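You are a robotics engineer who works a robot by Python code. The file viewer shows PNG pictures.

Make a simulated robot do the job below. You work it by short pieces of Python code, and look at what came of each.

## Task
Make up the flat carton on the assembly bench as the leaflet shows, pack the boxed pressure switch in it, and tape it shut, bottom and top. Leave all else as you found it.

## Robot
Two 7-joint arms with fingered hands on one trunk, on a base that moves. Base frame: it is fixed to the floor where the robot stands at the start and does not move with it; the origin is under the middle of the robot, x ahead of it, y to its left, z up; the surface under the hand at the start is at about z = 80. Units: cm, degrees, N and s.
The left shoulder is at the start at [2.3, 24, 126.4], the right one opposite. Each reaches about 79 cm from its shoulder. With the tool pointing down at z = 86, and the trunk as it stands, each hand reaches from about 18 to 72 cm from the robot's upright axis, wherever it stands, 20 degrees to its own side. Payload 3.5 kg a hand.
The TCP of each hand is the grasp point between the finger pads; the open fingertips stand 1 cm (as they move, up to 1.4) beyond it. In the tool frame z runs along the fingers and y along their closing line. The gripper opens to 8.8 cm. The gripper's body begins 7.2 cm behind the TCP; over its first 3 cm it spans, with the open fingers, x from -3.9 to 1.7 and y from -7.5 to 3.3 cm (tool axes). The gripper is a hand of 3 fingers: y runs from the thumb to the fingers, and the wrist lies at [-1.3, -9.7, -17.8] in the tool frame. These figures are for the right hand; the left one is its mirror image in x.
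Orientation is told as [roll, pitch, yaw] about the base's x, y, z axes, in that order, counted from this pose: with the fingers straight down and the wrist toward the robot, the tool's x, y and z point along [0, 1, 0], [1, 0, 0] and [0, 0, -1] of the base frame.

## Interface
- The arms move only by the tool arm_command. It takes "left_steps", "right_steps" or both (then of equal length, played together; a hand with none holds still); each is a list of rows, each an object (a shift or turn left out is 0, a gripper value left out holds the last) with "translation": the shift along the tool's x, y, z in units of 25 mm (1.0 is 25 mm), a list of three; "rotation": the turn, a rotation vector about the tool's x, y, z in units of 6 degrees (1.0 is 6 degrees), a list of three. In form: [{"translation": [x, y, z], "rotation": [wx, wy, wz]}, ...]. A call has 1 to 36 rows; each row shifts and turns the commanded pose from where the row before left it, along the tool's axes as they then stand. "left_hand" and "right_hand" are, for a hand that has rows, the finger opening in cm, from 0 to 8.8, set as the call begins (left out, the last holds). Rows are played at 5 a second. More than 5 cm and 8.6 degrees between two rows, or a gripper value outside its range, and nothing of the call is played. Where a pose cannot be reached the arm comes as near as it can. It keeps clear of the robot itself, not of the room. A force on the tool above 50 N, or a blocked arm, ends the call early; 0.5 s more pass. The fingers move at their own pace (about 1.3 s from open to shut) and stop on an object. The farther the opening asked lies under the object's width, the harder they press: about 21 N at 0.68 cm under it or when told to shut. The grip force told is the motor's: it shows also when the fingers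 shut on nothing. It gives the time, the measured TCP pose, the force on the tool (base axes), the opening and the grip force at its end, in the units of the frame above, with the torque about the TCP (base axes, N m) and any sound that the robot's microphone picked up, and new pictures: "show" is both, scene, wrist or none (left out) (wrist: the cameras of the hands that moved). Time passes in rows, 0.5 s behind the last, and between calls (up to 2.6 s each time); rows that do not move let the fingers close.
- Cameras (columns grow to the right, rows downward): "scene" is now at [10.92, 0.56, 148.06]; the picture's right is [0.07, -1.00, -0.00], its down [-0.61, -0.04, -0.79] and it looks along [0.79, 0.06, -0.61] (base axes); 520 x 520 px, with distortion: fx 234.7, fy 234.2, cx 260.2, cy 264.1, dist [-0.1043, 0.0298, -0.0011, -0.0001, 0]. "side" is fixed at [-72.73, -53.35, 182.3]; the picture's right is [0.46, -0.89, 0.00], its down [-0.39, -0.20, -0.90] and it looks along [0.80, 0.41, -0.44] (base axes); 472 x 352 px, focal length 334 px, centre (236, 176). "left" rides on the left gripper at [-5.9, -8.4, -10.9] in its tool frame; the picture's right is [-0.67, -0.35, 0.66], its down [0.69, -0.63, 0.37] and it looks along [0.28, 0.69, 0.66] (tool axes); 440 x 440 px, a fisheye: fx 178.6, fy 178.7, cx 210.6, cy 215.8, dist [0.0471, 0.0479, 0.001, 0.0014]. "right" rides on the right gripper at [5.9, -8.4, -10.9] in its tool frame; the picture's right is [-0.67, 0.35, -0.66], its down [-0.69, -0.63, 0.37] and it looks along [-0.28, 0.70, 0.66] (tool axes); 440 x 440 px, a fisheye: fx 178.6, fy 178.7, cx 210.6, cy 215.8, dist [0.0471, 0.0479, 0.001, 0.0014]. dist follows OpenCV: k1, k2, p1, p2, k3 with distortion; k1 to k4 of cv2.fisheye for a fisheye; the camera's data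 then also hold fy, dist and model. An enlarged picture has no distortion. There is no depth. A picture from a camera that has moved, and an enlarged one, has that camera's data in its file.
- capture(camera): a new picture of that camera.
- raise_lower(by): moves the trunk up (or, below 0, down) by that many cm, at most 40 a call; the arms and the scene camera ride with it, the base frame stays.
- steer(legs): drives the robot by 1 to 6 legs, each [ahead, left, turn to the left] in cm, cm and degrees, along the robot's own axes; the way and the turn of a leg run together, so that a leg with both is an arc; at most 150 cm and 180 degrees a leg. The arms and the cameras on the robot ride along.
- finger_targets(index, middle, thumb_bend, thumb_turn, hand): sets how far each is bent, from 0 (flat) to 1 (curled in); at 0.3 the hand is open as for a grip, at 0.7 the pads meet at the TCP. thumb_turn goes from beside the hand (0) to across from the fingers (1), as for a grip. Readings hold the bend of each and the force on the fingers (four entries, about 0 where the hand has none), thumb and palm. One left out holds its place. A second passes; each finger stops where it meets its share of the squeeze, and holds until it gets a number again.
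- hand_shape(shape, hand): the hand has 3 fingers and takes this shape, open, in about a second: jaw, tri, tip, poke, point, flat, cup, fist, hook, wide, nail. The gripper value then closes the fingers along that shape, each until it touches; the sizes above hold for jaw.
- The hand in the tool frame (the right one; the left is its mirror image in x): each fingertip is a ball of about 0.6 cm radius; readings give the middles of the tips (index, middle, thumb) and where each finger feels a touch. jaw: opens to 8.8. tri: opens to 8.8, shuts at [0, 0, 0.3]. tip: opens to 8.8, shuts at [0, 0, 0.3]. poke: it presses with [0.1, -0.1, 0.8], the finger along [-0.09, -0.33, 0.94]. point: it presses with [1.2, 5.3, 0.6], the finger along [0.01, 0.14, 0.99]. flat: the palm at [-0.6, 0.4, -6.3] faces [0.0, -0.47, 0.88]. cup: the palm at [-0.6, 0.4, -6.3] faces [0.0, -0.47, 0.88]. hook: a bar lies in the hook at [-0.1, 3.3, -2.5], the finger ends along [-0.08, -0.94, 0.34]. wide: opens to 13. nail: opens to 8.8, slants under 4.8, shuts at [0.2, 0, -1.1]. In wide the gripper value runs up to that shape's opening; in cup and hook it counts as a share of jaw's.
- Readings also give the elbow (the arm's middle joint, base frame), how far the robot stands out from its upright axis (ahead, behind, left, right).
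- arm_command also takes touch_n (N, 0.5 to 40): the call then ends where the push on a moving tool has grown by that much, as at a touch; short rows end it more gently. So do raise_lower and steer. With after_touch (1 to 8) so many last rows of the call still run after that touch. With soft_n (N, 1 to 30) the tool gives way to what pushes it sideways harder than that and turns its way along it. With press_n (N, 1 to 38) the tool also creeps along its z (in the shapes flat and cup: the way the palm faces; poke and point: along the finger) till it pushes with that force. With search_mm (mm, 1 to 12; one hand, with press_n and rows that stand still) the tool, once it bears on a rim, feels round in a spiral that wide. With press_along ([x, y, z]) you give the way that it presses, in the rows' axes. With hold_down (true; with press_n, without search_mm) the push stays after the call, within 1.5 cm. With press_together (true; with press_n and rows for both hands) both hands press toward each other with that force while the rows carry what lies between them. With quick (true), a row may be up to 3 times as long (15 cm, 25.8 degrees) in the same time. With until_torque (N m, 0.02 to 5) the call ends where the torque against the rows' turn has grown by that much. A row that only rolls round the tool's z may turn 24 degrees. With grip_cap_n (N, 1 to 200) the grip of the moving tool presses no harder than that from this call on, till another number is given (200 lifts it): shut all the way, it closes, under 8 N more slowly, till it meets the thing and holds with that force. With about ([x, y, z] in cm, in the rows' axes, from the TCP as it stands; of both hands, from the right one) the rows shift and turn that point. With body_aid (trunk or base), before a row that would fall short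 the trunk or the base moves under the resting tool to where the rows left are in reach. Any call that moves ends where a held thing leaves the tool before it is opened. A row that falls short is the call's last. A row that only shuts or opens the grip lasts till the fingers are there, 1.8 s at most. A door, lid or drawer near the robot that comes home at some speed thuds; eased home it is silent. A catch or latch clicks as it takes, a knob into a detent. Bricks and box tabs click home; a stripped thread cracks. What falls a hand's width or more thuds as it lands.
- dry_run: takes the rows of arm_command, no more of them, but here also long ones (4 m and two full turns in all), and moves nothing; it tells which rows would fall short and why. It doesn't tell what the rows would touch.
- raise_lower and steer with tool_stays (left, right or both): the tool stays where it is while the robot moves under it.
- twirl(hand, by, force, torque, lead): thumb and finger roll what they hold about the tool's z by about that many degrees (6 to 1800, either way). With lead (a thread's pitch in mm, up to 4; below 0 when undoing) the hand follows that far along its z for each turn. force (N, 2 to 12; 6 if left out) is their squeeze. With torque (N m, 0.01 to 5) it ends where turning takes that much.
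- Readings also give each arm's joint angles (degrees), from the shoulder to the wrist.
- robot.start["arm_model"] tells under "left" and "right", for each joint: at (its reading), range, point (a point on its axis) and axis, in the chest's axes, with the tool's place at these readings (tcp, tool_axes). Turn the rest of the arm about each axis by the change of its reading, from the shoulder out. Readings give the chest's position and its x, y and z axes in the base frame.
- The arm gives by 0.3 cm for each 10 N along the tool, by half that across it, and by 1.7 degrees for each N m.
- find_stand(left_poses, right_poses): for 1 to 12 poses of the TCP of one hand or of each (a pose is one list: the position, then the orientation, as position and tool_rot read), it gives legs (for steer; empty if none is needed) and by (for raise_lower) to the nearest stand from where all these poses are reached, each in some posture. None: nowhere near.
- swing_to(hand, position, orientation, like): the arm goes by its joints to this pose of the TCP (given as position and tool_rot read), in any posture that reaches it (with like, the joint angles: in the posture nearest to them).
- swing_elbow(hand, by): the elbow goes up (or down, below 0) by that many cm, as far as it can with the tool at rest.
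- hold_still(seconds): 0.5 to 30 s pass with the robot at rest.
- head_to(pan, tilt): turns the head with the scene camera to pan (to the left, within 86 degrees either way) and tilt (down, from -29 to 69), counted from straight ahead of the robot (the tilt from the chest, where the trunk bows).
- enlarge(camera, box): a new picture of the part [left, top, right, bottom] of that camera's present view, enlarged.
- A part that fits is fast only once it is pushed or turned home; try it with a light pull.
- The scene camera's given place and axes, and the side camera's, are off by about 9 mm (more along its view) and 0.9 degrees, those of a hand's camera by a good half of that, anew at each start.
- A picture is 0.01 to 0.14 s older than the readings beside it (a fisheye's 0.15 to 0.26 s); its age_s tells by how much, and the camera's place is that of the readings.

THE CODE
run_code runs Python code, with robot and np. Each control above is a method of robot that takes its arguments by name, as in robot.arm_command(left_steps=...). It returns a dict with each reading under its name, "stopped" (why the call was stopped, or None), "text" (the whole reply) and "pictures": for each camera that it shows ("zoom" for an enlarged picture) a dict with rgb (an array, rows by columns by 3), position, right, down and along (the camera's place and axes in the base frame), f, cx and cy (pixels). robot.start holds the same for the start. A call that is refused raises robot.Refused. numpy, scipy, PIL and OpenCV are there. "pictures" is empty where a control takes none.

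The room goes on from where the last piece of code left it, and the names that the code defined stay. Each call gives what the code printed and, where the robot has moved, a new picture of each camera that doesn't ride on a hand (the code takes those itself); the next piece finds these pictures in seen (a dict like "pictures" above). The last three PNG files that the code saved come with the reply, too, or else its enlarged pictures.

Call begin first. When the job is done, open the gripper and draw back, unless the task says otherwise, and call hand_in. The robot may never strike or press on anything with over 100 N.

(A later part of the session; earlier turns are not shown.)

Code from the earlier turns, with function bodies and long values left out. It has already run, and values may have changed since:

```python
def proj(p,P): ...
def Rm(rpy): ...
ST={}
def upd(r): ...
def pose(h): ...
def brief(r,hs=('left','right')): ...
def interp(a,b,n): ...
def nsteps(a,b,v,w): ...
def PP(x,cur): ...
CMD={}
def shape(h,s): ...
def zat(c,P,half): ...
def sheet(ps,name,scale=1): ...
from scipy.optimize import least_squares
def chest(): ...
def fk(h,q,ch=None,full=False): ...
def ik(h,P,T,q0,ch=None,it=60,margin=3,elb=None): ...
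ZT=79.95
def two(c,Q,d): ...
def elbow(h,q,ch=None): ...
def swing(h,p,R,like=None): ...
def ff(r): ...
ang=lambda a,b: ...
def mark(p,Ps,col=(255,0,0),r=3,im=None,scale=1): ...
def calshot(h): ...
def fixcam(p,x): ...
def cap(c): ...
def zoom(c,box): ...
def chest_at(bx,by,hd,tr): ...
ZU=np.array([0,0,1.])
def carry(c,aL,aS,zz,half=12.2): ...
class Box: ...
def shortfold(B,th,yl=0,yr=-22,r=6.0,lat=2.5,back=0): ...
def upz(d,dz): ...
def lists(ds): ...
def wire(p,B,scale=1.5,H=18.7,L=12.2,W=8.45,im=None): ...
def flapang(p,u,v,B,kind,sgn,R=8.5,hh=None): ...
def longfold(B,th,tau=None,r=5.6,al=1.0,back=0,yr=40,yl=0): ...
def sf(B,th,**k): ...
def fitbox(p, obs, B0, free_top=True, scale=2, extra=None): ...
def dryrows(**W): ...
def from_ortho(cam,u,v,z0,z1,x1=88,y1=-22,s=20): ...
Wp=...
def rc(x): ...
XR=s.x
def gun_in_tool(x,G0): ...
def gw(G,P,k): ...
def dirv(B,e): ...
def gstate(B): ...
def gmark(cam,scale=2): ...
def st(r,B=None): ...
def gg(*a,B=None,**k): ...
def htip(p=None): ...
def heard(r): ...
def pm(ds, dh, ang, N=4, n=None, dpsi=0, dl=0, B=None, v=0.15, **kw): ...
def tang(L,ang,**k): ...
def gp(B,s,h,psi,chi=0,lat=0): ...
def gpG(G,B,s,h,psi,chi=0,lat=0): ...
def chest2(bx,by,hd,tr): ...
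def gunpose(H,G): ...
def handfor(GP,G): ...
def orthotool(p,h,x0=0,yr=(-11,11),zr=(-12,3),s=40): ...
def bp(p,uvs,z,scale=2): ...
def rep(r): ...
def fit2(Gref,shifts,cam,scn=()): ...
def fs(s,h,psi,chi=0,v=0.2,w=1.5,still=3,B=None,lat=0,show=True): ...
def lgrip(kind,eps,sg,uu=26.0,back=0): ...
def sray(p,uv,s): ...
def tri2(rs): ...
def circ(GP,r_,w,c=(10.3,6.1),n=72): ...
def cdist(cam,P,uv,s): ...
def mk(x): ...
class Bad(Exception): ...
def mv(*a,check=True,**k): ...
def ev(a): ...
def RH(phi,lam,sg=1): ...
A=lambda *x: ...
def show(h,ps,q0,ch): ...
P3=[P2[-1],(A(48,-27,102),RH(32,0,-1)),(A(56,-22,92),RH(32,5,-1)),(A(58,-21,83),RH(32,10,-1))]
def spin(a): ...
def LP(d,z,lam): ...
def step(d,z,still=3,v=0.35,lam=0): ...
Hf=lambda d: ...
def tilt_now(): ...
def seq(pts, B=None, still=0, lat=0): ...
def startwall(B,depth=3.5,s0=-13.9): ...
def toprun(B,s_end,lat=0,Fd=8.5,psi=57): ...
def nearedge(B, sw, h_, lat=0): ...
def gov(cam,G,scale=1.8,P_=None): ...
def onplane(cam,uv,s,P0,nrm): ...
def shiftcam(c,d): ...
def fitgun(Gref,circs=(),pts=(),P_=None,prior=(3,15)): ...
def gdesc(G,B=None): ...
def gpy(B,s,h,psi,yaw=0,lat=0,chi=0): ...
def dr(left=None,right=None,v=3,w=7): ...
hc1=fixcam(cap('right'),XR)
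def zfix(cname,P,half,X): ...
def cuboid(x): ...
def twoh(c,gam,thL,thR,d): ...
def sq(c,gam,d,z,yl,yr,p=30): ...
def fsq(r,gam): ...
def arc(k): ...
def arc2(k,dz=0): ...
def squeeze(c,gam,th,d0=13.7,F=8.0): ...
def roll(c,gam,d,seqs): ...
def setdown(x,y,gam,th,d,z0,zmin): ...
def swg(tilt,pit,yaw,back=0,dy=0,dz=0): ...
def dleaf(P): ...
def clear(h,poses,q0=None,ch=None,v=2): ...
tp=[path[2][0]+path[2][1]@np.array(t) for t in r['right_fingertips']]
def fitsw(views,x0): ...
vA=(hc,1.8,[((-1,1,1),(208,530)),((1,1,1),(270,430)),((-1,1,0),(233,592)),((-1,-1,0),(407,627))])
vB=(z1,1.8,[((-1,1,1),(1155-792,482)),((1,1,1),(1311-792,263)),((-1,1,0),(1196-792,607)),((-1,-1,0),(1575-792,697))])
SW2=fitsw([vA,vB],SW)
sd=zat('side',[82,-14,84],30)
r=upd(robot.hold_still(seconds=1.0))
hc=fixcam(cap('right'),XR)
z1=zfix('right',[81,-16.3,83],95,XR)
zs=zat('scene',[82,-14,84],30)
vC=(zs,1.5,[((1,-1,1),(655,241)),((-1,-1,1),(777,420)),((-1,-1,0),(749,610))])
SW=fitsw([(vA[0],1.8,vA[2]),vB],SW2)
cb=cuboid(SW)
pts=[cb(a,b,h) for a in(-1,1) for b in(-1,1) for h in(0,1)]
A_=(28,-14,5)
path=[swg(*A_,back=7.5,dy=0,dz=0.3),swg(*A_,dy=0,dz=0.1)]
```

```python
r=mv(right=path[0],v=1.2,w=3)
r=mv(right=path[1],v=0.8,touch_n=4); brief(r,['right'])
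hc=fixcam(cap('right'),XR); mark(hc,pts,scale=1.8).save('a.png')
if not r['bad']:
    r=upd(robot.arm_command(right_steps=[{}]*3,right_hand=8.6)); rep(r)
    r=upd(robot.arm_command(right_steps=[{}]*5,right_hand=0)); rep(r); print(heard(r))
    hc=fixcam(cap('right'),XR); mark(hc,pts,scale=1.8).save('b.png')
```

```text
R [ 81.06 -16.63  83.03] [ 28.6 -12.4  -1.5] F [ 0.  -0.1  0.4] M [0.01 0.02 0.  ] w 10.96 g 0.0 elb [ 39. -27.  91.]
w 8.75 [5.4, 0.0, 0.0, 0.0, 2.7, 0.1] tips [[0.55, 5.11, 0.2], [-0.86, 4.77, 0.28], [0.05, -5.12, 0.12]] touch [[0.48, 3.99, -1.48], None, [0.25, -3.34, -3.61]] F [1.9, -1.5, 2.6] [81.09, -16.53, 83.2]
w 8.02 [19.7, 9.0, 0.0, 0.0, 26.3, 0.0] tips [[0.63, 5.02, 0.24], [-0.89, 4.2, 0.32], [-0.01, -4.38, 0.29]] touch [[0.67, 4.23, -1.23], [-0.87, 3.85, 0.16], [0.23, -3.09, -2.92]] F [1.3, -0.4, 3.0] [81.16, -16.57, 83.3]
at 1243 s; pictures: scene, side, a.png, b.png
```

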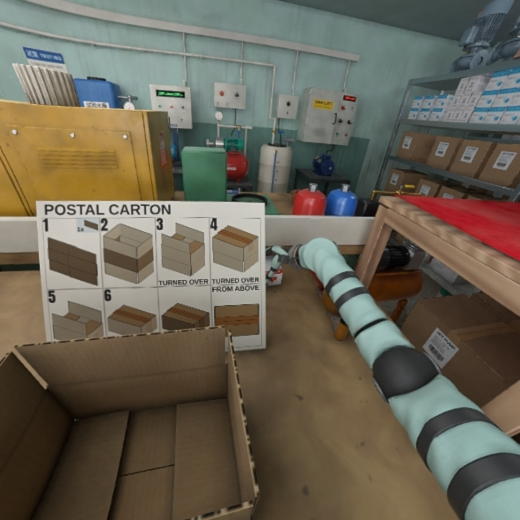

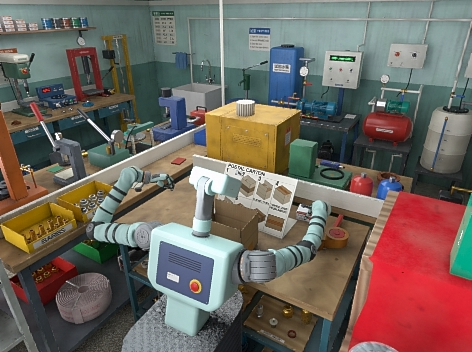

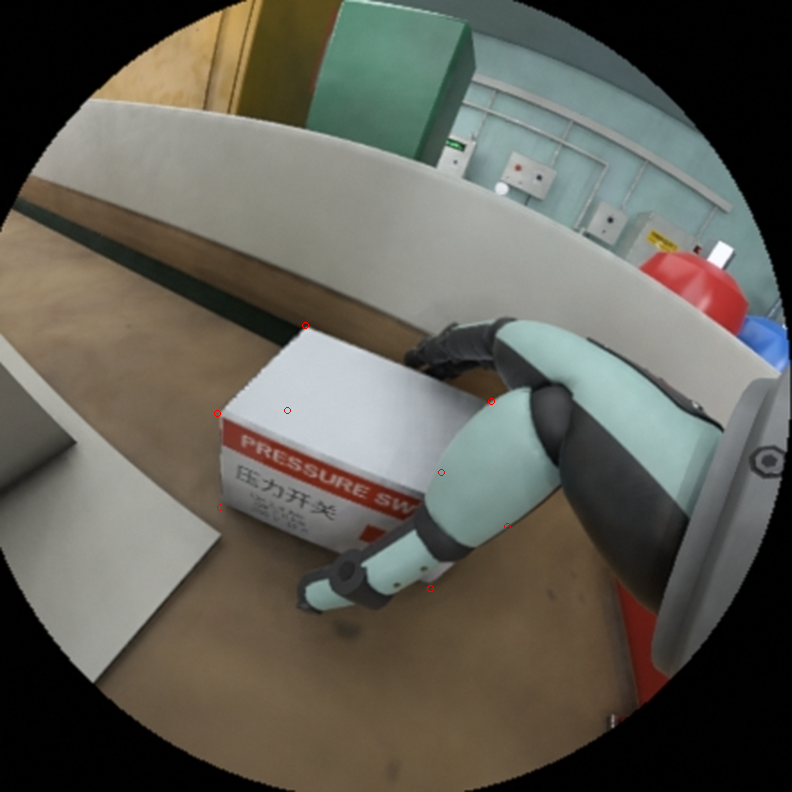

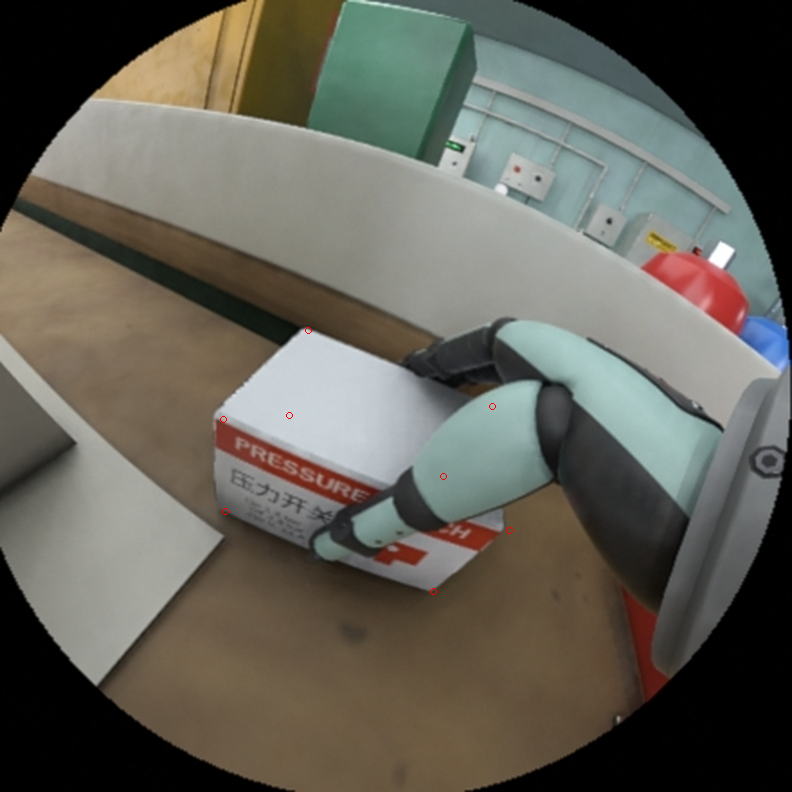

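```python
CMD.pop('right',None); p,R=pose('right'); PG0=(p.copy(),R.copy())
r=mv(right=(p+[0,-0.3,2.0],R),v=0.4,still=3); rep(r); print(r['right_mean force'],r['right_moment'])
hc=fixcam(cap('right'),XR); zs=zat('scene',[81,-16,85],30); sheet([mark(hc,[x+[0,-0.3,2] for x in pts],scale=1.8),mark(zs,[x+[0,-0.3,2] for x in pts],scale=1.5)],'a.png')
```

```text
w 7.54 [14.6, 6.9, 0.0, 0.0, 20.8, 0.1] tips [[0.47, 4.49, 0.26], [-0.99, 3.94, 0.44], [-0.19, -4.63, 0.28]] touch [[0.47, 3.98, -1.16], [-0.82, 3.5, 0.28], [-0.3, -4.22, 0.37]] F [0.1, -0.3, -3.1] [81.0, -16.88, 85.04]
[-0.14, 0.14, -2.74] [-0.02, 0.01, 0.02]
at 1245 s; pictures: scene, side, a.png
```

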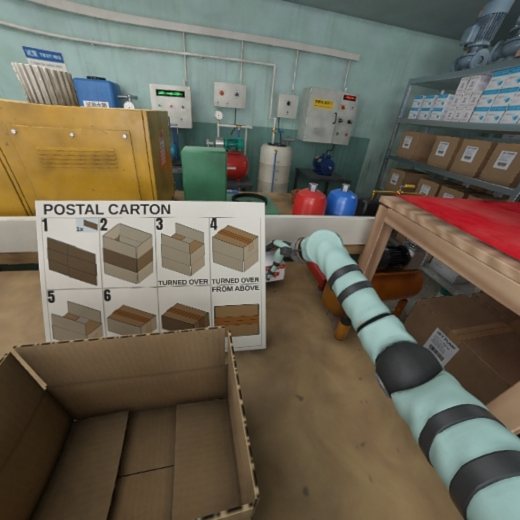

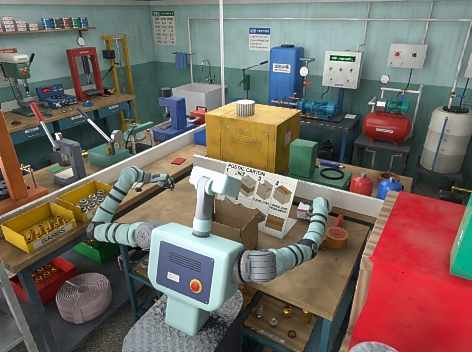

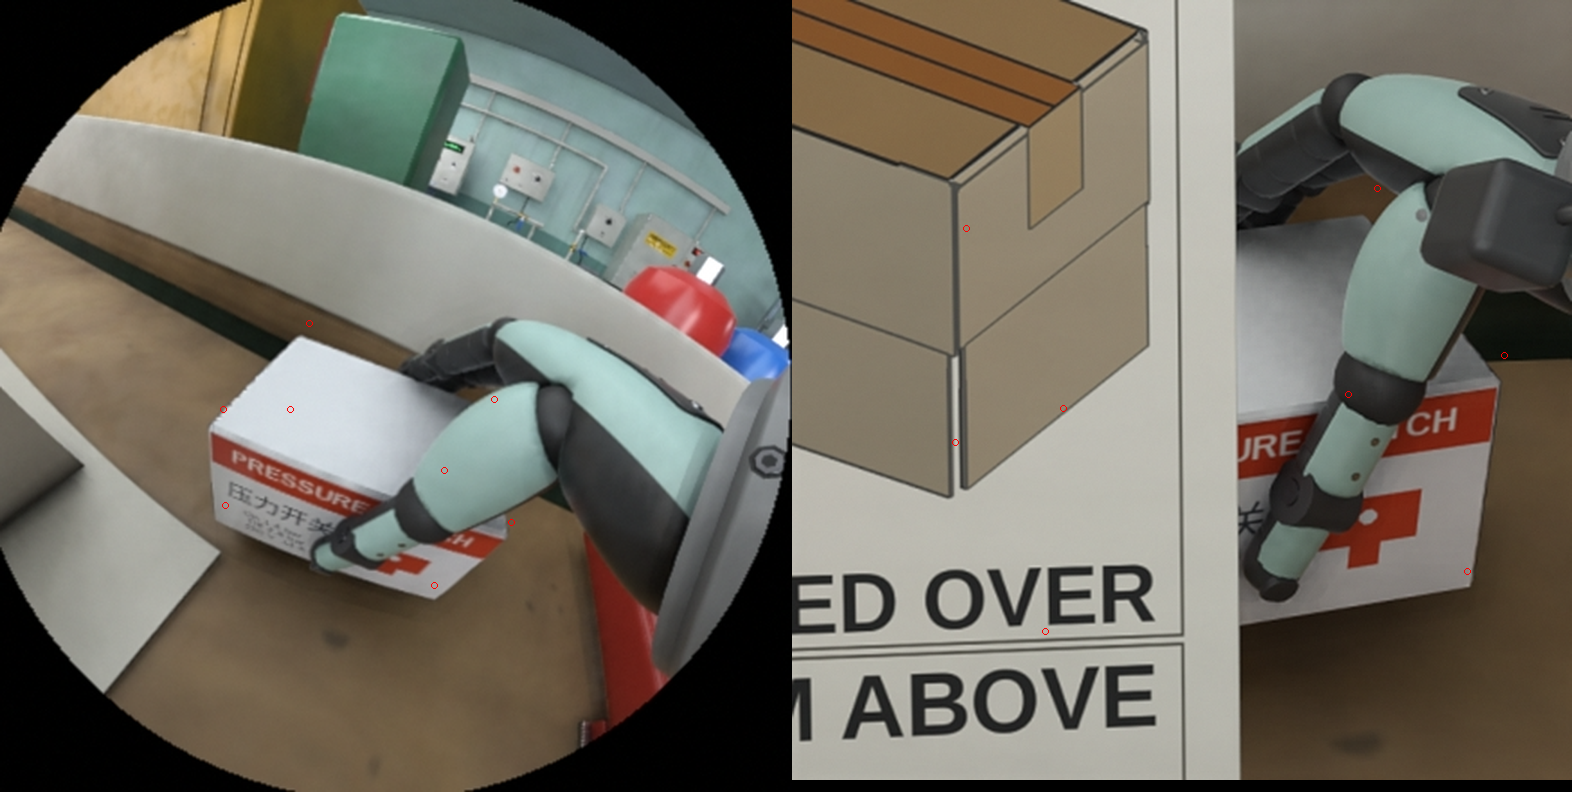

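```python
p,R=pose('right'); zc=85.6
path=[(np.array([80.5,-20,zc]),R),(np.array([70,-20,zc]),R)]
clear('right',[pose('right')]+path)
r=mv(right=path,v=1.0); rep(r); print(np.round(r['right_elbow']))
r=upd(robot.raise_lower(by=9,tool_stays='both')); CMD.clear(); print(r['stopped'],np.round(r['right_elbow']),r['right_joint angles']); rep(r)
path=[(np.array([60,-20,zc]),R),(np.array([50,-19,zc]),R),(np.array([45,-15,zc]),R)]
clear('right',[pose('right')]+path)
r=upd(robot.head_to(pan=-12,tilt=40))
```

```text
[ 80.5 -20.   85.6] {'cam': 4.2, 'wr': 9.8, 'fa': 10.0, 'tip': 11.8, 'ey': -28.6, 'ez': 92.1, 'err': 0.0, 'low': 92.9} [ 78.  37.  -8.  46.  76. -65.  23.]
[ 70.  -20.   85.6] {'cam': 4.6, 'wr': 11.4, 'fa': 11.6, 'tip': 7.0, 'ey': -35.7, 'ez': 85.9, 'err': 0.0, 'low': 93.1} [ 56.  45.  -5.  87.  76. -74.  48.]
STOPPED: stopped in row 15 (right hand): the arm was blocked (forearm on something outside); the commanded pose is now the measured one
R [ 71.02 -19.96  86.06] [ 28.6 -12.9  -1.6] F [ 0.5 -0.3 -2.5] M [-0.01 -0.07  0.  ] w 7.71 g 21.0 elb [ 32. -37.  87.]
  > right_touch: [[0.5, 4.0, -1.06], [-1.02, 3.56, 0.31], [0.16, -3.34, -2.89]]
  > the right forearm leant on something, up to 41 N
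Traceback (most recent call last):
  File "code250", line 5, in <module>
    r=mv(right=path,v=1.0); rep(r); print(np.round(r['right_elbow']))
  File "code154", line 10, in mv
    if r['bad'] and not ('touch_n' in k and 'as was asked' in (r['stopped'] or '')): raise Bad(r['stopped'] or 'short')
                                                                                     ^^^^^^^^^^^^^^^^^^^^^^^^^^^^^^^^^^
Bad: stopped in row 15 (right hand): the arm was blocked (forearm on something outside); the commanded pose is now the measured one
at 1249 s; hardest press of base, trunk or arm so far: 40 N; pictures: scene, side
```

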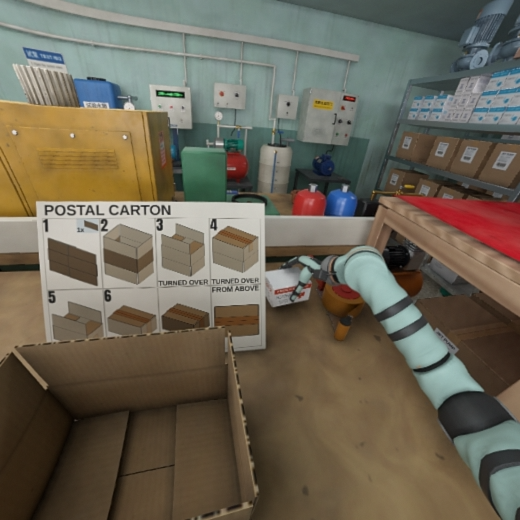

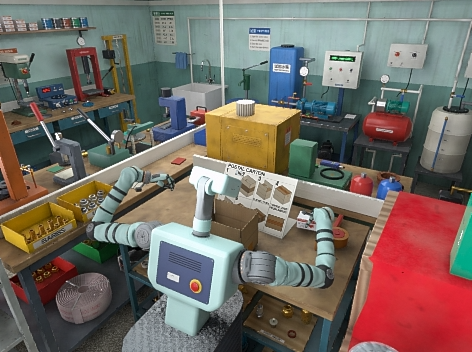

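```python
p,R=pose('right')
for tr in(-20,-15): 
    ch=chest2(-0.86,5.39,0,tr); q,e=ik('right',p,R,ST['right_joint angles'],ch); print(tr,np.round(elbow('right',q,ch)),round(e,2))
r=upd(robot.raise_lower(by=8,tool_stays='both')); CMD.clear(); brief(r); print(r['right_joint angles'],r['trunk travel left (down, up)']); rep(r)
r=upd(robot.head_to(pan=-15,tilt=35))
zs=zat('scene',[66,-24,84],60); mark(zs,list(Wp.values()),scale=1.5).save('a.png')
```

```text
-20 [ 31. -34.  90.] 0.02
-15 [ 30. -32.  95.] 0.01
L [ 39.72  40.56 104.12] [ -0.3 -34.8 -49.3] F [ 0.5 -0.3 -0.3] M [-0.03 -0.03  0.06] w 0.0 g 21.0 elb [ 4. 57. 99.]
R [ 70.85 -20.01  86.  ] [ 28.7 -12.7  -1.7] F [-0.5 -0.4 -2.9] M [-0.03  0.01 -0.01] w 7.71 g 20.7 elb [ 29. -33.  94.]
  > right_touch: [[0.46, 4.04, -1.01], [-1.04, 3.53, 0.31], [0.11, -3.28, -2.86]]
[51.7, 37.2, -12.5, 66.8, 73.2, -56.3, 29.3] [-18.7, 26.7]
w 7.71 [13.6, 7.3, 0.0, 0.0, 21.5, 0.0] tips [[0.49, 4.58, 0.3], [-0.99, 3.94, 0.44], [-0.05, -4.74, 0.22]] touch [[0.46, 4.04, -1.01], [-1.04, 3.53, 0.31], [0.11, -3.28, -2.86]] F [-0.5, -0.4, -2.9] [70.85, -20.01, 86.0]
at 1252 s; hardest press of base, trunk or arm so far: 40 N; pictures: scene, side, a.png
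```

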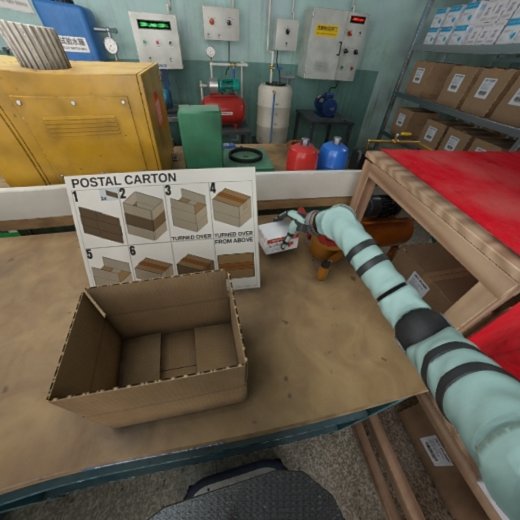

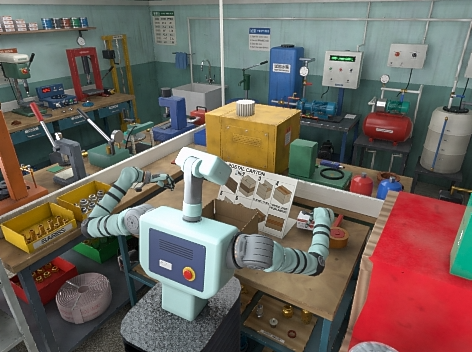

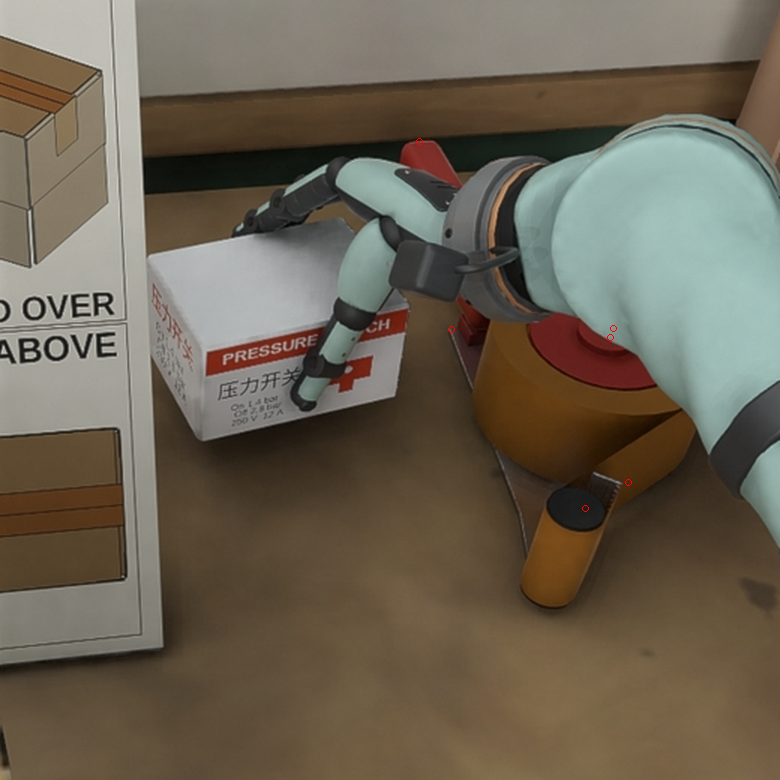

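```python
def dbox(P,lo,hi): return float(np.linalg.norm(np.maximum(0,np.maximum(np.array(lo)-P,P-np.array(hi)))))
OBST={'bench':([22,-46,60],[91,75,79.95]),'rack':([27,-200,0],[95,-49,104.6]),'shelf':([-60,-200,0],[27,-50,82]),'lbench':([-40,77,0],[120,200,92])}
def armclear(h,q,ch=None):
    p,R,pts,_=fk(h,q,ch,True); el=elbow(h,q,ch); sg=1 if h=='right' else -1; wr=p+R@[-1.3*sg,-9.7,-17.8]; sh=pts[1]; cm=p+R@[5.9*sg,-8.4,-10.9]
    S=[(sh+(el-sh)*k,6.5) for k in(0.3,0.6,0.8)]+[(el+(wr-el)*k,7.0-2.0*k) for k in np.linspace(0,1,7)]+[(cm,2.3)]
    best=(99,'')
    for P,r_ in S:
        for n,(lo,hi) in OBST.items(): best=min(best,(dbox(P,lo,hi)-r_,n))
        best=min(best,(dleaf(P)-r_,'leaflet'))
    return best
def pathclear(h,poses,q=None,ch=None,start=None):
    q=ST[h+'_joint angles'] if q is None else q; a=start or pose(h); best=(99,'',None)
    for b in poses:
        b=PP(b,a)
        for p,R in interp(a,b,nsteps(a,b,2.5,7)):
            q,e=ik(h,p,R,q,ch,it=20); c_=armclear(h,q,ch)
            if c_[0]<best[0]: best=(round(c_[0],1),c_[1],np.round(elbow(h,q,ch)))
        a=b
    return best,q
_mv0=globals().get('_mv0',mv)
def mv(*a,margin=2.0,**k):
    if k.get('check',True):
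        for h in('left','right'):
            if k.get(h) is not None:
                b,_=pathclear(h,k[h] if isinstance(k[h],list) else [k[h]])
                if b[0]<margin: raise Bad('%s arm clearance %s'%(h,b))
    return _mv0(*a,**k)
print(armclear('right',ST['right_joint angles']),armclear('left',ST['left_joint angles']))
r=upd(robot.steer(legs=[[-13,0,0]])); CMD.clear(); print(r['robot x, y, heading'],r['stopped']); rep(r)
p,R=pose('right'); bx,by,hd=r['robot x, y, heading']
ch=chest2(bx,by,hd,-8); q,e=ik('right',p,R,ST['right_joint angles'],ch); print(e,np.round(q),armclear('right',q,ch))
print(pathclear('right',[(np.array([50,-19,85.6]),R),(np.array([45,-15,85.6]),R),(np.array([45,-15,83.]),R)]))
```

```text
(np.float64(6.441234126909364), 'leaflet') (np.float64(14.002377646340701), 'lbench')
[-13.68, 5.01, -0.2] None
w 7.71 [13.6, 7.4, 0.0, 0.1, 21.5, 0.1] tips [[0.49, 4.58, 0.3], [-0.99, 3.94, 0.44], [-0.05, -4.74, 0.22]] touch [[0.53, 4.0, -1.02], [-1.0, 3.4, 0.34], [0.14, -3.28, -2.89]] F [0.1, -0.2, -3.3] [57.93, -20.08, 86.01]
0.004828939586366949 [ 56.  27. -12.  35.  82. -43.  -3.] (np.float64(13.52955961781224), 'bench')
((np.float64(6.2), 'bench', array([  7., -36.,  88.])), array([ 28.99,  37.99, -12.72, 103.68,  56.77, -61.16,  53.6 ]))
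at 1254 s; hardest press of base, trunk or arm so far: 40 N; pictures: scene, side
```

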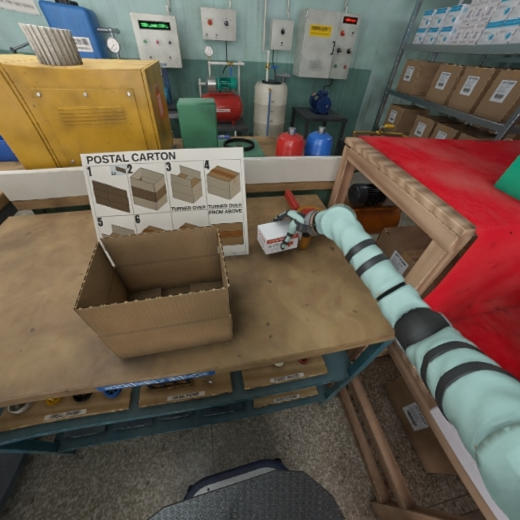

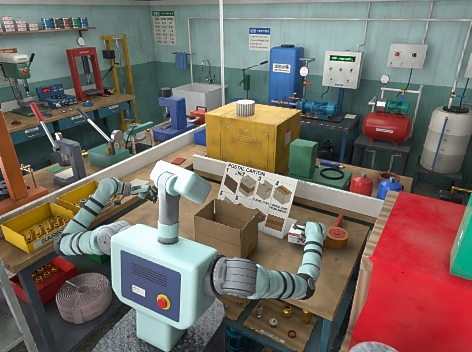

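```python
r=mv(right=(np.array([52,-20,85.6]),R),v=1.0)
r=upd(robot.raise_lower(by=7.5,tool_stays='both')); CMD.clear(); print(r['stopped'],np.round(r['right_elbow']),r['trunk travel left (down, up)'])
r=mv(right=[(np.array([46,-15.5,85.4]),R),(np.array([46,-15.5,84.4]),R)],v=1.0); rep(r)
r=mv(right=(np.array([46,-15.5,82.6]),R),v=0.2,touch_n=3.5); rep(r)
r=upd(robot.hold_still(seconds=0.6)); print(r['right_force'],r.get('right_mean force'))
hc=fixcam(cap('right'),XR); zs=zat('scene',[46,-15,84],45); sheet([hc,zs],'a.png',1.7)
```

```text
None [ 10. -32.  98.] [-26.3, 19.2]
w 7.74 [13.9, 7.4, 0.0, 0.0, 21.4, 0.0] tips [[0.35, 4.57, 0.33], [-0.97, 3.89, 0.39], [-0.16, -4.64, 0.17]] touch [[0.43, 3.87, -0.89], [-0.97, 3.51, 0.3], [0.17, -3.31, -2.8]] F [0.0, 0.3, -3.9] [45.86, -15.49, 84.53]
STOPPED: stopped in row 8 (right hand): the force on the tool changed by as much as was asked; the commanded pose now lies on the row's line, as far along as the tool got
R [ 46.02 -15.45  83.68] [ 28.9 -12.9  -1.8] F [ 0.9  0.7 -2.1] M [ 0.13 -0.1  -0.02] w 7.74 g 20.9 elb [  5. -32.  95.]
  > right_touch: [[0.32, 3.93, -0.83], [-0.96, 3.51, 0.4], [0.04, -3.28, -2.8]]
w 7.74 [15.1, 7.2, 0.0, 0.0, 20.8, 0.1] tips [[0.35, 4.57, 0.33], [-0.97, 3.89, 0.39], [-0.08, -4.68, 0.18]] touch [[0.32, 3.93, -0.83], [-0.96, 3.51, 0.4], [0.04, -3.28, -2.8]] F [0.9, 0.7, -2.1] [46.02, -15.45, 83.68]
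[0.4, 0.5, -2.4] [0.39, 0.43, -1.21]
at 1263 s; hardest press of base, trunk or arm so far: 40 N; pictures: scene, side, a.png
```

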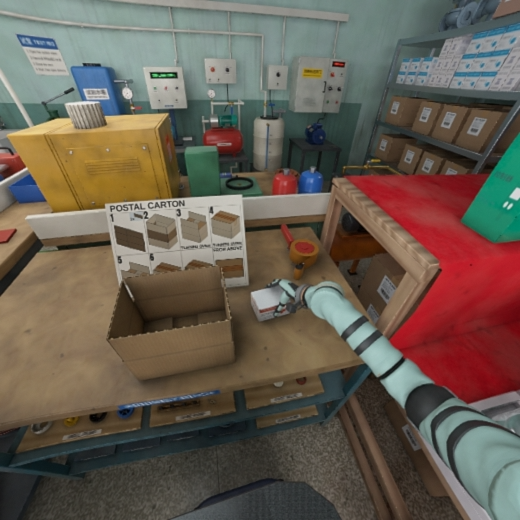

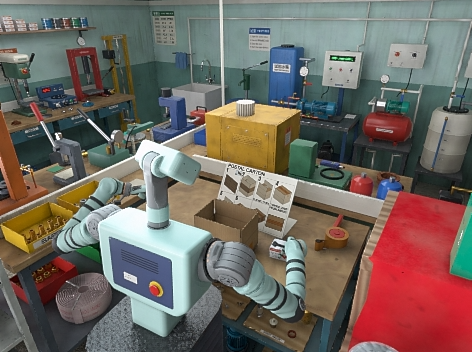

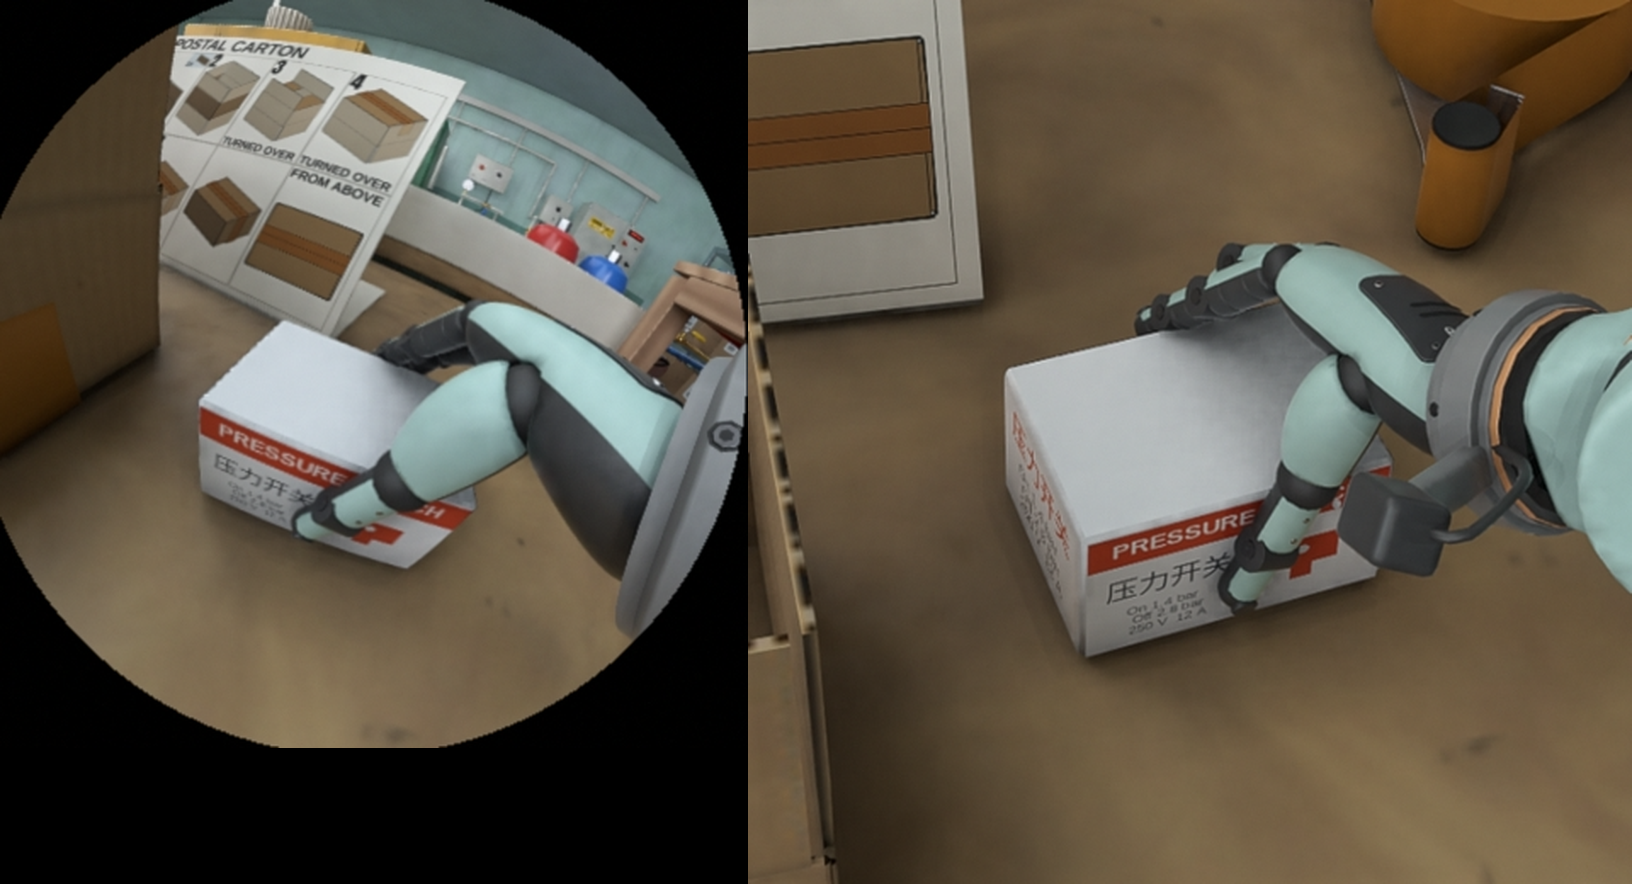

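```python
p,R=pose('right')
r=mv(right=(p-0.25*ZU,R),v=0.15,still=2,check=False); print(r['right_mean force'])
r=upd(robot.arm_command(right_steps=[{}]*5,right_hand=11)); CMD.pop('right',None); rep(r); print(heard(r))
p,R=pose('right')
r=mv(right=[(p-5*R[:,2],R),(p-9*R[:,2]+3*ZU,R)],v=1.2); brief(r,['right'])
hc=fixcam(cap('right'),XR); zs=zat('scene',[46,-15,84],45); sheet([zs,hc],'a.png',1.7)
```

```text
[0.48, -0.19, 2.27]
w 10.98 [0.0, 0.0, 0.0, 0.1, 0.0, 0.1] tips [[0.42, 6.14, -0.36], [-0.93, 6.09, -0.32], [0.02, -6.09, -0.51]] touch None F [0.3, 0.1, -0.4] [45.89, -15.47, 83.7]

R [ 44.15 -19.76  94.02] [ 28.6 -12.6  -1.9] F [-1.   0.   0.4] M [ 0.03  0.   -0.01] w 10.98 g 0.0 elb [  5. -38.  99.]
at 1270 s; hardest press of base, trunk or arm so far: 40 N; pictures: scene, side, a.png
```

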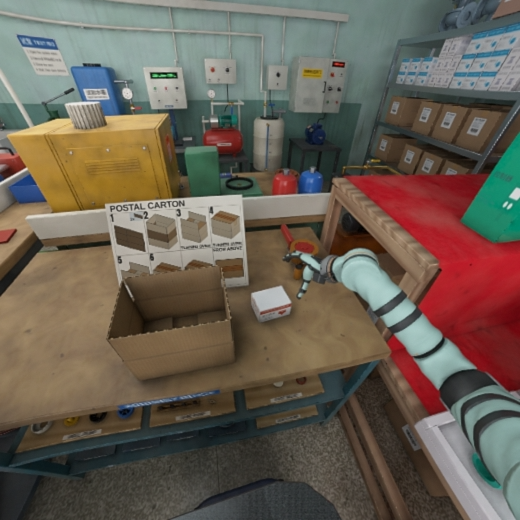

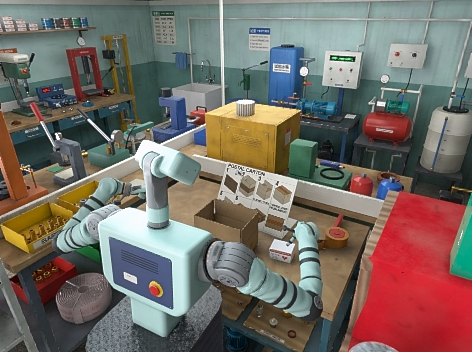

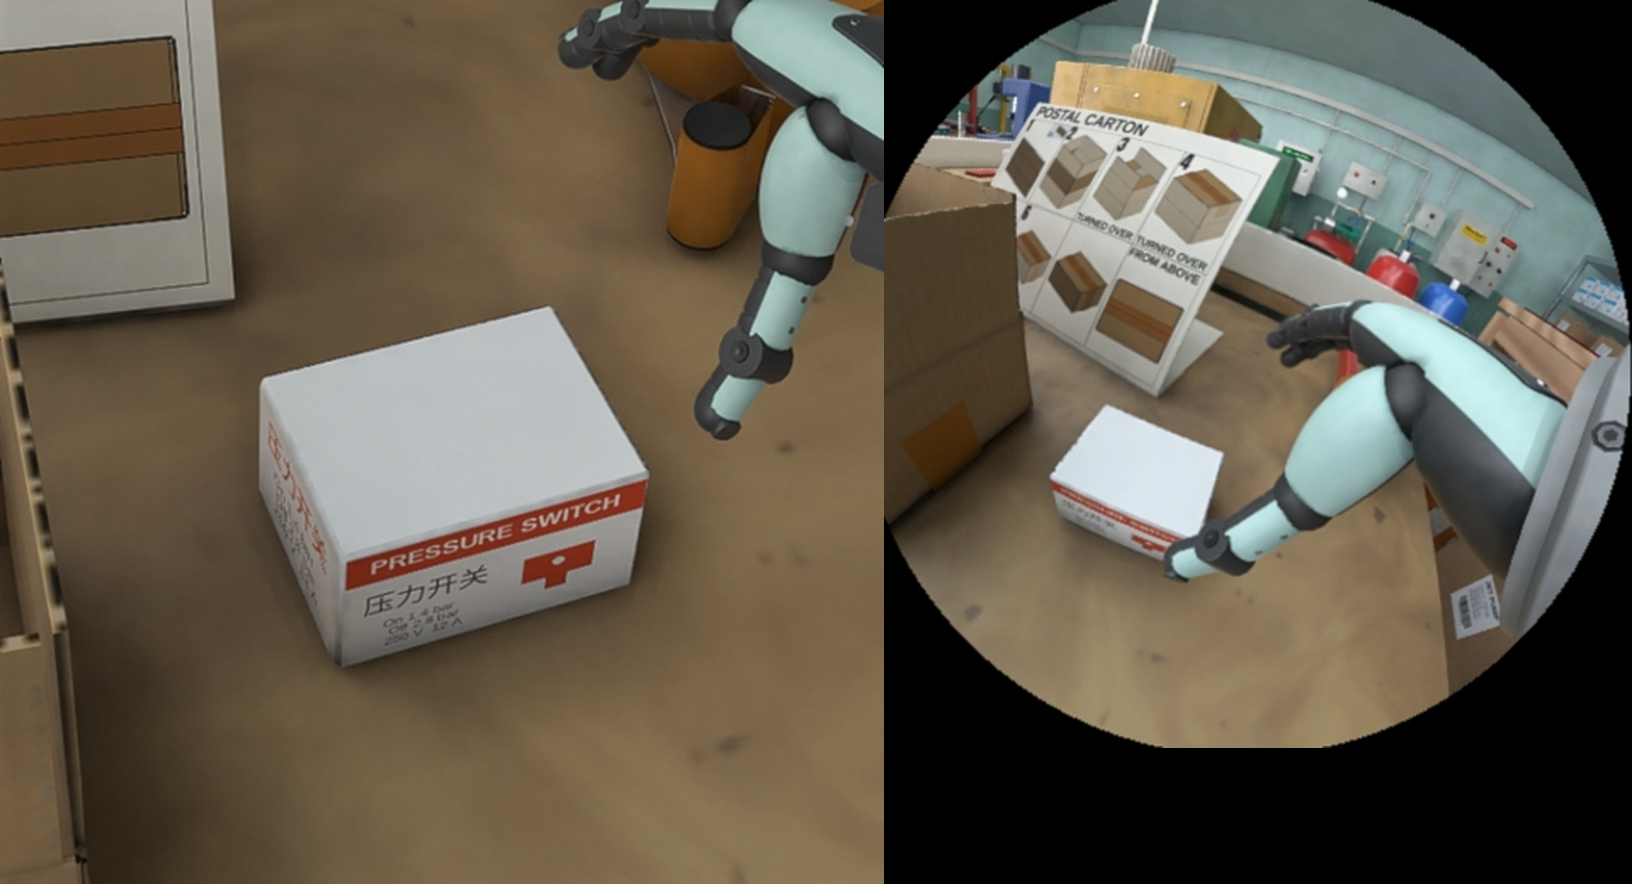

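```python
SW=fitsw([(zs,1.7,[((-1,1,1),(342,556)),((1,1,1),(261,380)),((1,-1,1),(551,307)),((-1,-1,1),(649,473)),((-1,1,0),(341,667)),((-1,-1,0),(631,585)),((1,1,0),(260,487))])],[46,-15,4,7.2,9.8,5.6])
SWh=fitsw([(hc,1.7,[((-1,1,1),(1051-884,477)),((1,1,1),(1105-884,405)),((1,-1,1),(1223-884,452)),((-1,1,0),(1057-884,514))])],SW)
r=upd(robot.steer(legs=[[5,2.5,0]])); CMD.clear(); print(r['robot x, y, heading'],r['stopped'])
Rv=Rm([0,0,90+SW[2]])
pre=(np.array([SW[0],SW[1],91.]),Rv)
print(pathclear('right',[(np.array([47,-17,95.]),Rm([5,-5,45])),pre,(pre[0]-7*ZU,Rv),(pre[0]+14*ZU,Rv),(np.array([41,12.8,105]),Rm([0,0,88.6])),(np.array([41,12.8,84.8]),Rm([0,0,88.6]))]))
r=mv(right=[(np.array([47,-17,95.]),Rm([5,-5,45])),pre],v=2,w=6,right_hand=12.5); brief(r,['right']); print(r['right_joint angles'])
cb=cuboid(SW); pts=[cb(a,b,h) for a in(-1,1) for b in(-1,1) for h in(0,1)]
hc=fixcam(cap('right'),XR); zs=zat('scene',[46,-15,88],50); sheet([mark(zs,pts,scale=1.7),mark(hc,pts,scale=1.7)],'a.png')
```

```text
[ 45.28 -15.07   4.55   7.36   9.89   5.4 ] [ 0.6  2.6  1.6 -1.7 -0.1 -1.3  0.5  0.5 -3.2  0.7 -1.3 -2.4  1.9  1.4]
[ 45.47 -15.11   5.2    7.52  10.14   5.46] [-1.6  0.6 -0.2 -0.5 -0.1  0.3  2.2 -0.6]
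[-8.11, 7.55, 0.3] None
((np.float64(9.5), 'rack', array([ 15., -36., 105.])), array([ 56.63,  14.83, -44.17,  70.48,  92.46, -80.47, -19.4 ]))
R [ 45.18 -15.08  90.96] [ 0.  -0.2 94.4] F [-0.8  0.4  0. ] M [ 0.01  0.01 -0.01] w 12.48 g 0.0 elb [ 20. -32. 106.]
[52.0, 42.8, -27.2, 69.8, 125.1, -108.0, -37.5]
at 1276 s; hardest press of base, trunk or arm so far: 40 N; pictures: scene, side, a.png
```

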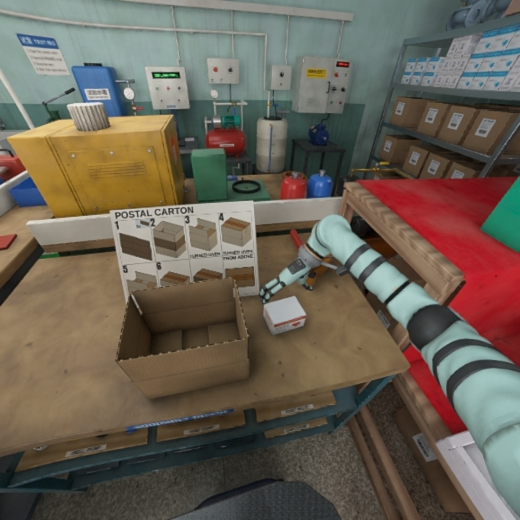

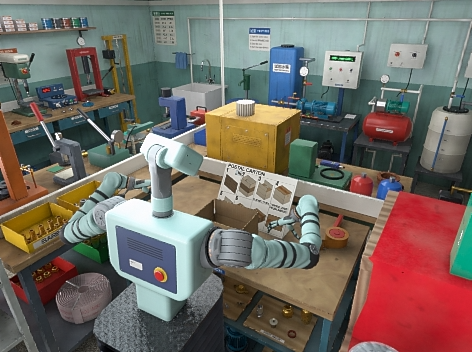

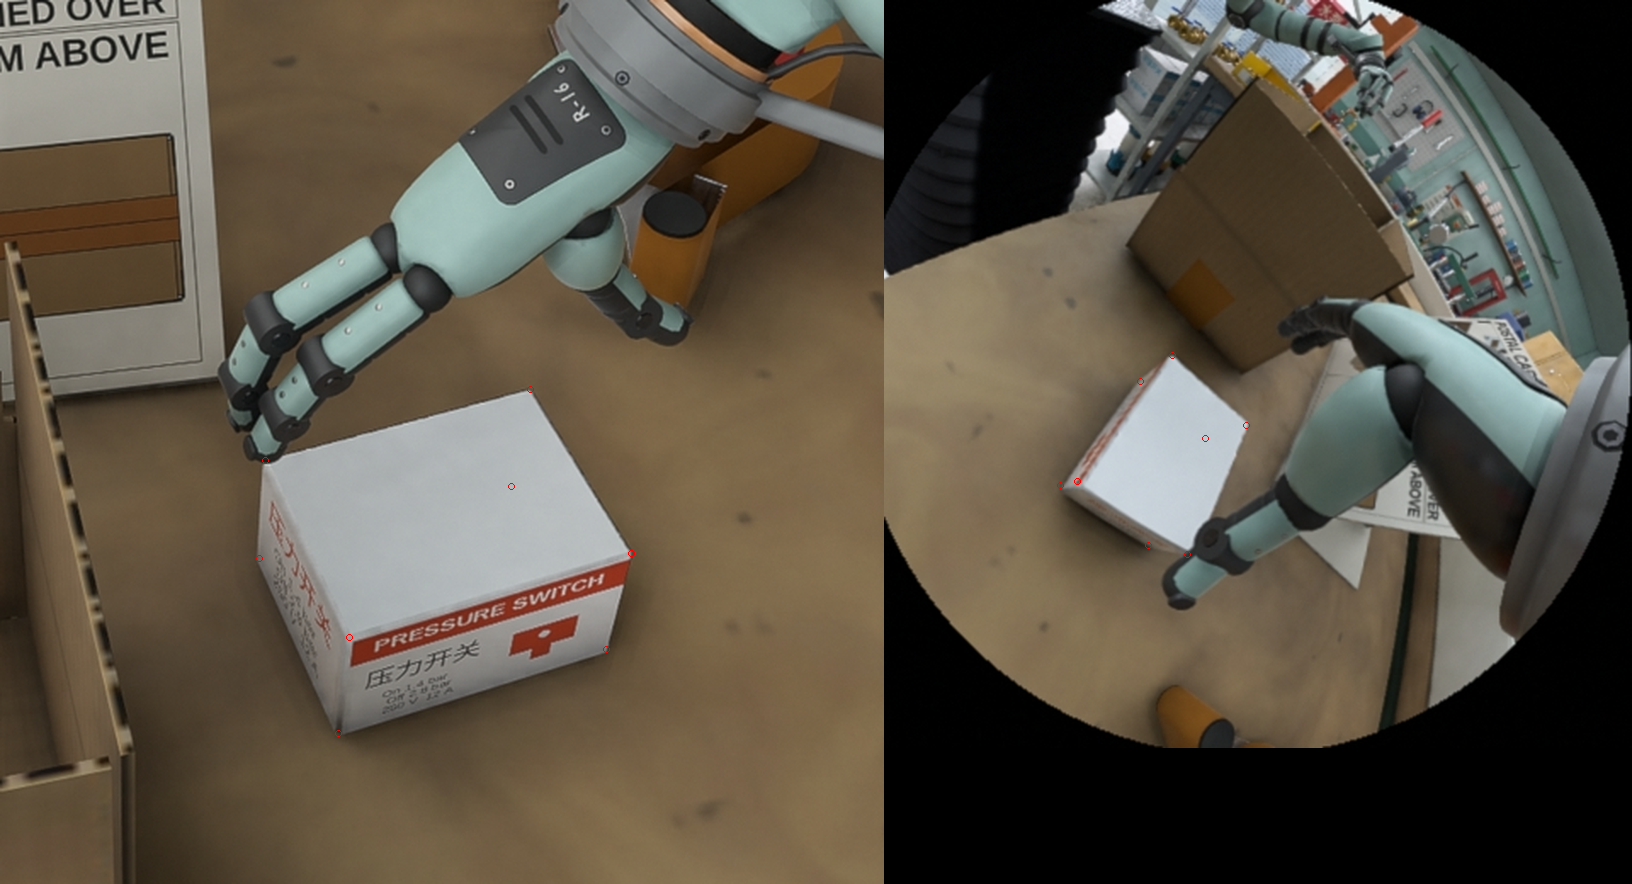

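```python
g=np.array([SW[0]+0.0,SW[1],83.3])
r=mv(right=(g,Rv),v=0.9,touch_n=4); 
if r['bad']: raise Bad('touch')
r=upd(robot.arm_command(right_steps=[{}]*2,right_hand=11)); rep(r)
r=upd(robot.arm_command(right_steps=[{}]*5,right_hand=0)); rep(r)
r=mv(right=(g+3*ZU,Rv),v=0.5,still=3); rep(r); print(r['right_mean force'],r['right_moment'])
hc=fixcam(cap('right'),XR); zs=zat('scene',[46,-15,88],50); P3=[x+3*ZU for x in pts]; sheet([mark(zs,P3,scale=1.7),mark(hc,P3,scale=1.7)],'a.png')
```

```text
STOPPED: stopped in row 9 (right hand): the force on the tool changed by as much as was asked; the commanded pose now lies on the row's line, as far along as the tool got
R [ 45.22 -15.22  83.49] [-0.1  0.2 94.4] F [ 0.5 -2.1  1.9] M [-0.05  0.07  0.03] w 12.49 g 0.0 elb [ 19. -30. 103.]
  > right_touch: [-, -, [-0.19, -4.86, -1.9]]
Traceback (most recent call last):
  File "code256", line 4, in <module>
    if r['bad']: raise Bad('touch')
                 ^^^^^^^^^^^^^^^^^^
Bad: touch
at 1279 s; hardest press of base, trunk or arm so far: 40 N; pictures: scene, side
```

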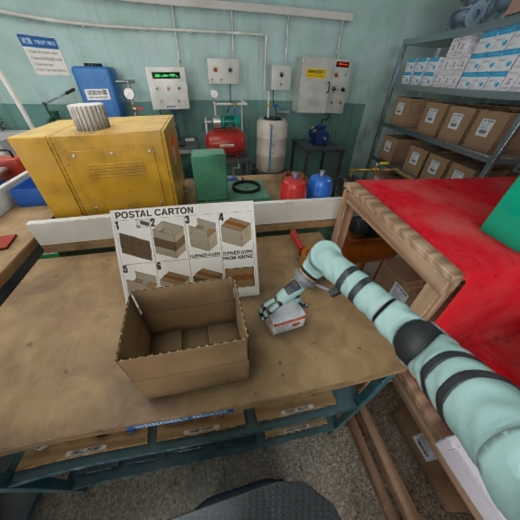

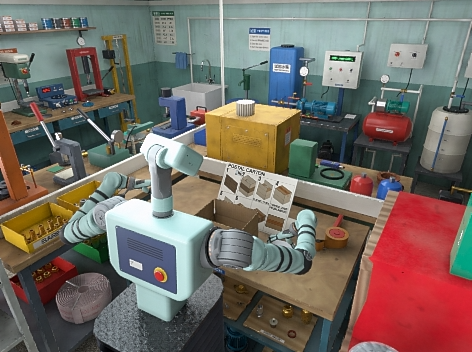

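```python
g=np.array([SW[0],SW[1],83.8])
r=mv(right=(g,Rv),v=0.3,check=False)
r=upd(robot.arm_command(right_steps=[{}]*2,right_hand=11)); rep(r)
r=upd(robot.arm_command(right_steps=[{}]*5,right_hand=0)); rep(r)
r=mv(right=(g+2.5*ZU,Rv),v=0.5,still=3); rep(r); print(r['right_mean force'],r['right_moment'])
hc=fixcam(cap('right'),XR); zs=zat('scene',[46,-15,88],50); P3=[x+2.5*ZU for x in pts]; sheet([mark(zs,P3,scale=1.7),mark(hc,P3,scale=1.7)],'a.png')
```

```text
w 10.67 [2.7, 0.0, 0.0, 0.1, 2.1, 0.0] tips [[0.48, 5.68, -0.29], [-0.94, 5.74, -0.05], [0.0, -5.78, -0.45]] touch [[0.56, 4.95, -1.65], None, [0.02, -5.06, -1.54]] F [-0.1, 0.0, 1.8] [45.3, -14.87, 83.88]
w 10.12 [14.9, 4.5, 0.0, 0.0, 19.6, 0.1] tips [[0.5, 5.45, -0.19], [-0.89, 5.37, 0.05], [-0.03, -5.35, -0.12]] touch [[0.56, 4.99, -1.52], [-0.93, 5.04, -0.02], [-0.01, -4.97, -1.44]] F [1.3, -0.3, 4.1] [45.51, -14.98, 84.1]
w 9.92 [17.0, 7.3, 0.0, 0.0, 24.3, 0.0] tips [[0.61, 5.52, -0.09], [-0.9, 5.45, 0.13], [0.18, -5.43, -0.1]] touch [[0.61, 5.08, -1.2], [-0.94, 5.08, 0.13], [0.18, -4.92, -1.36]] F [0.0, -0.7, -3.0] [45.09, -15.03, 86.01]
[-0.29, 0.12, -2.77] [0.0, 0.0, 0.0]
at 1285 s; hardest press of base, trunk or arm so far: 40 N; pictures: scene, side, a.png
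```

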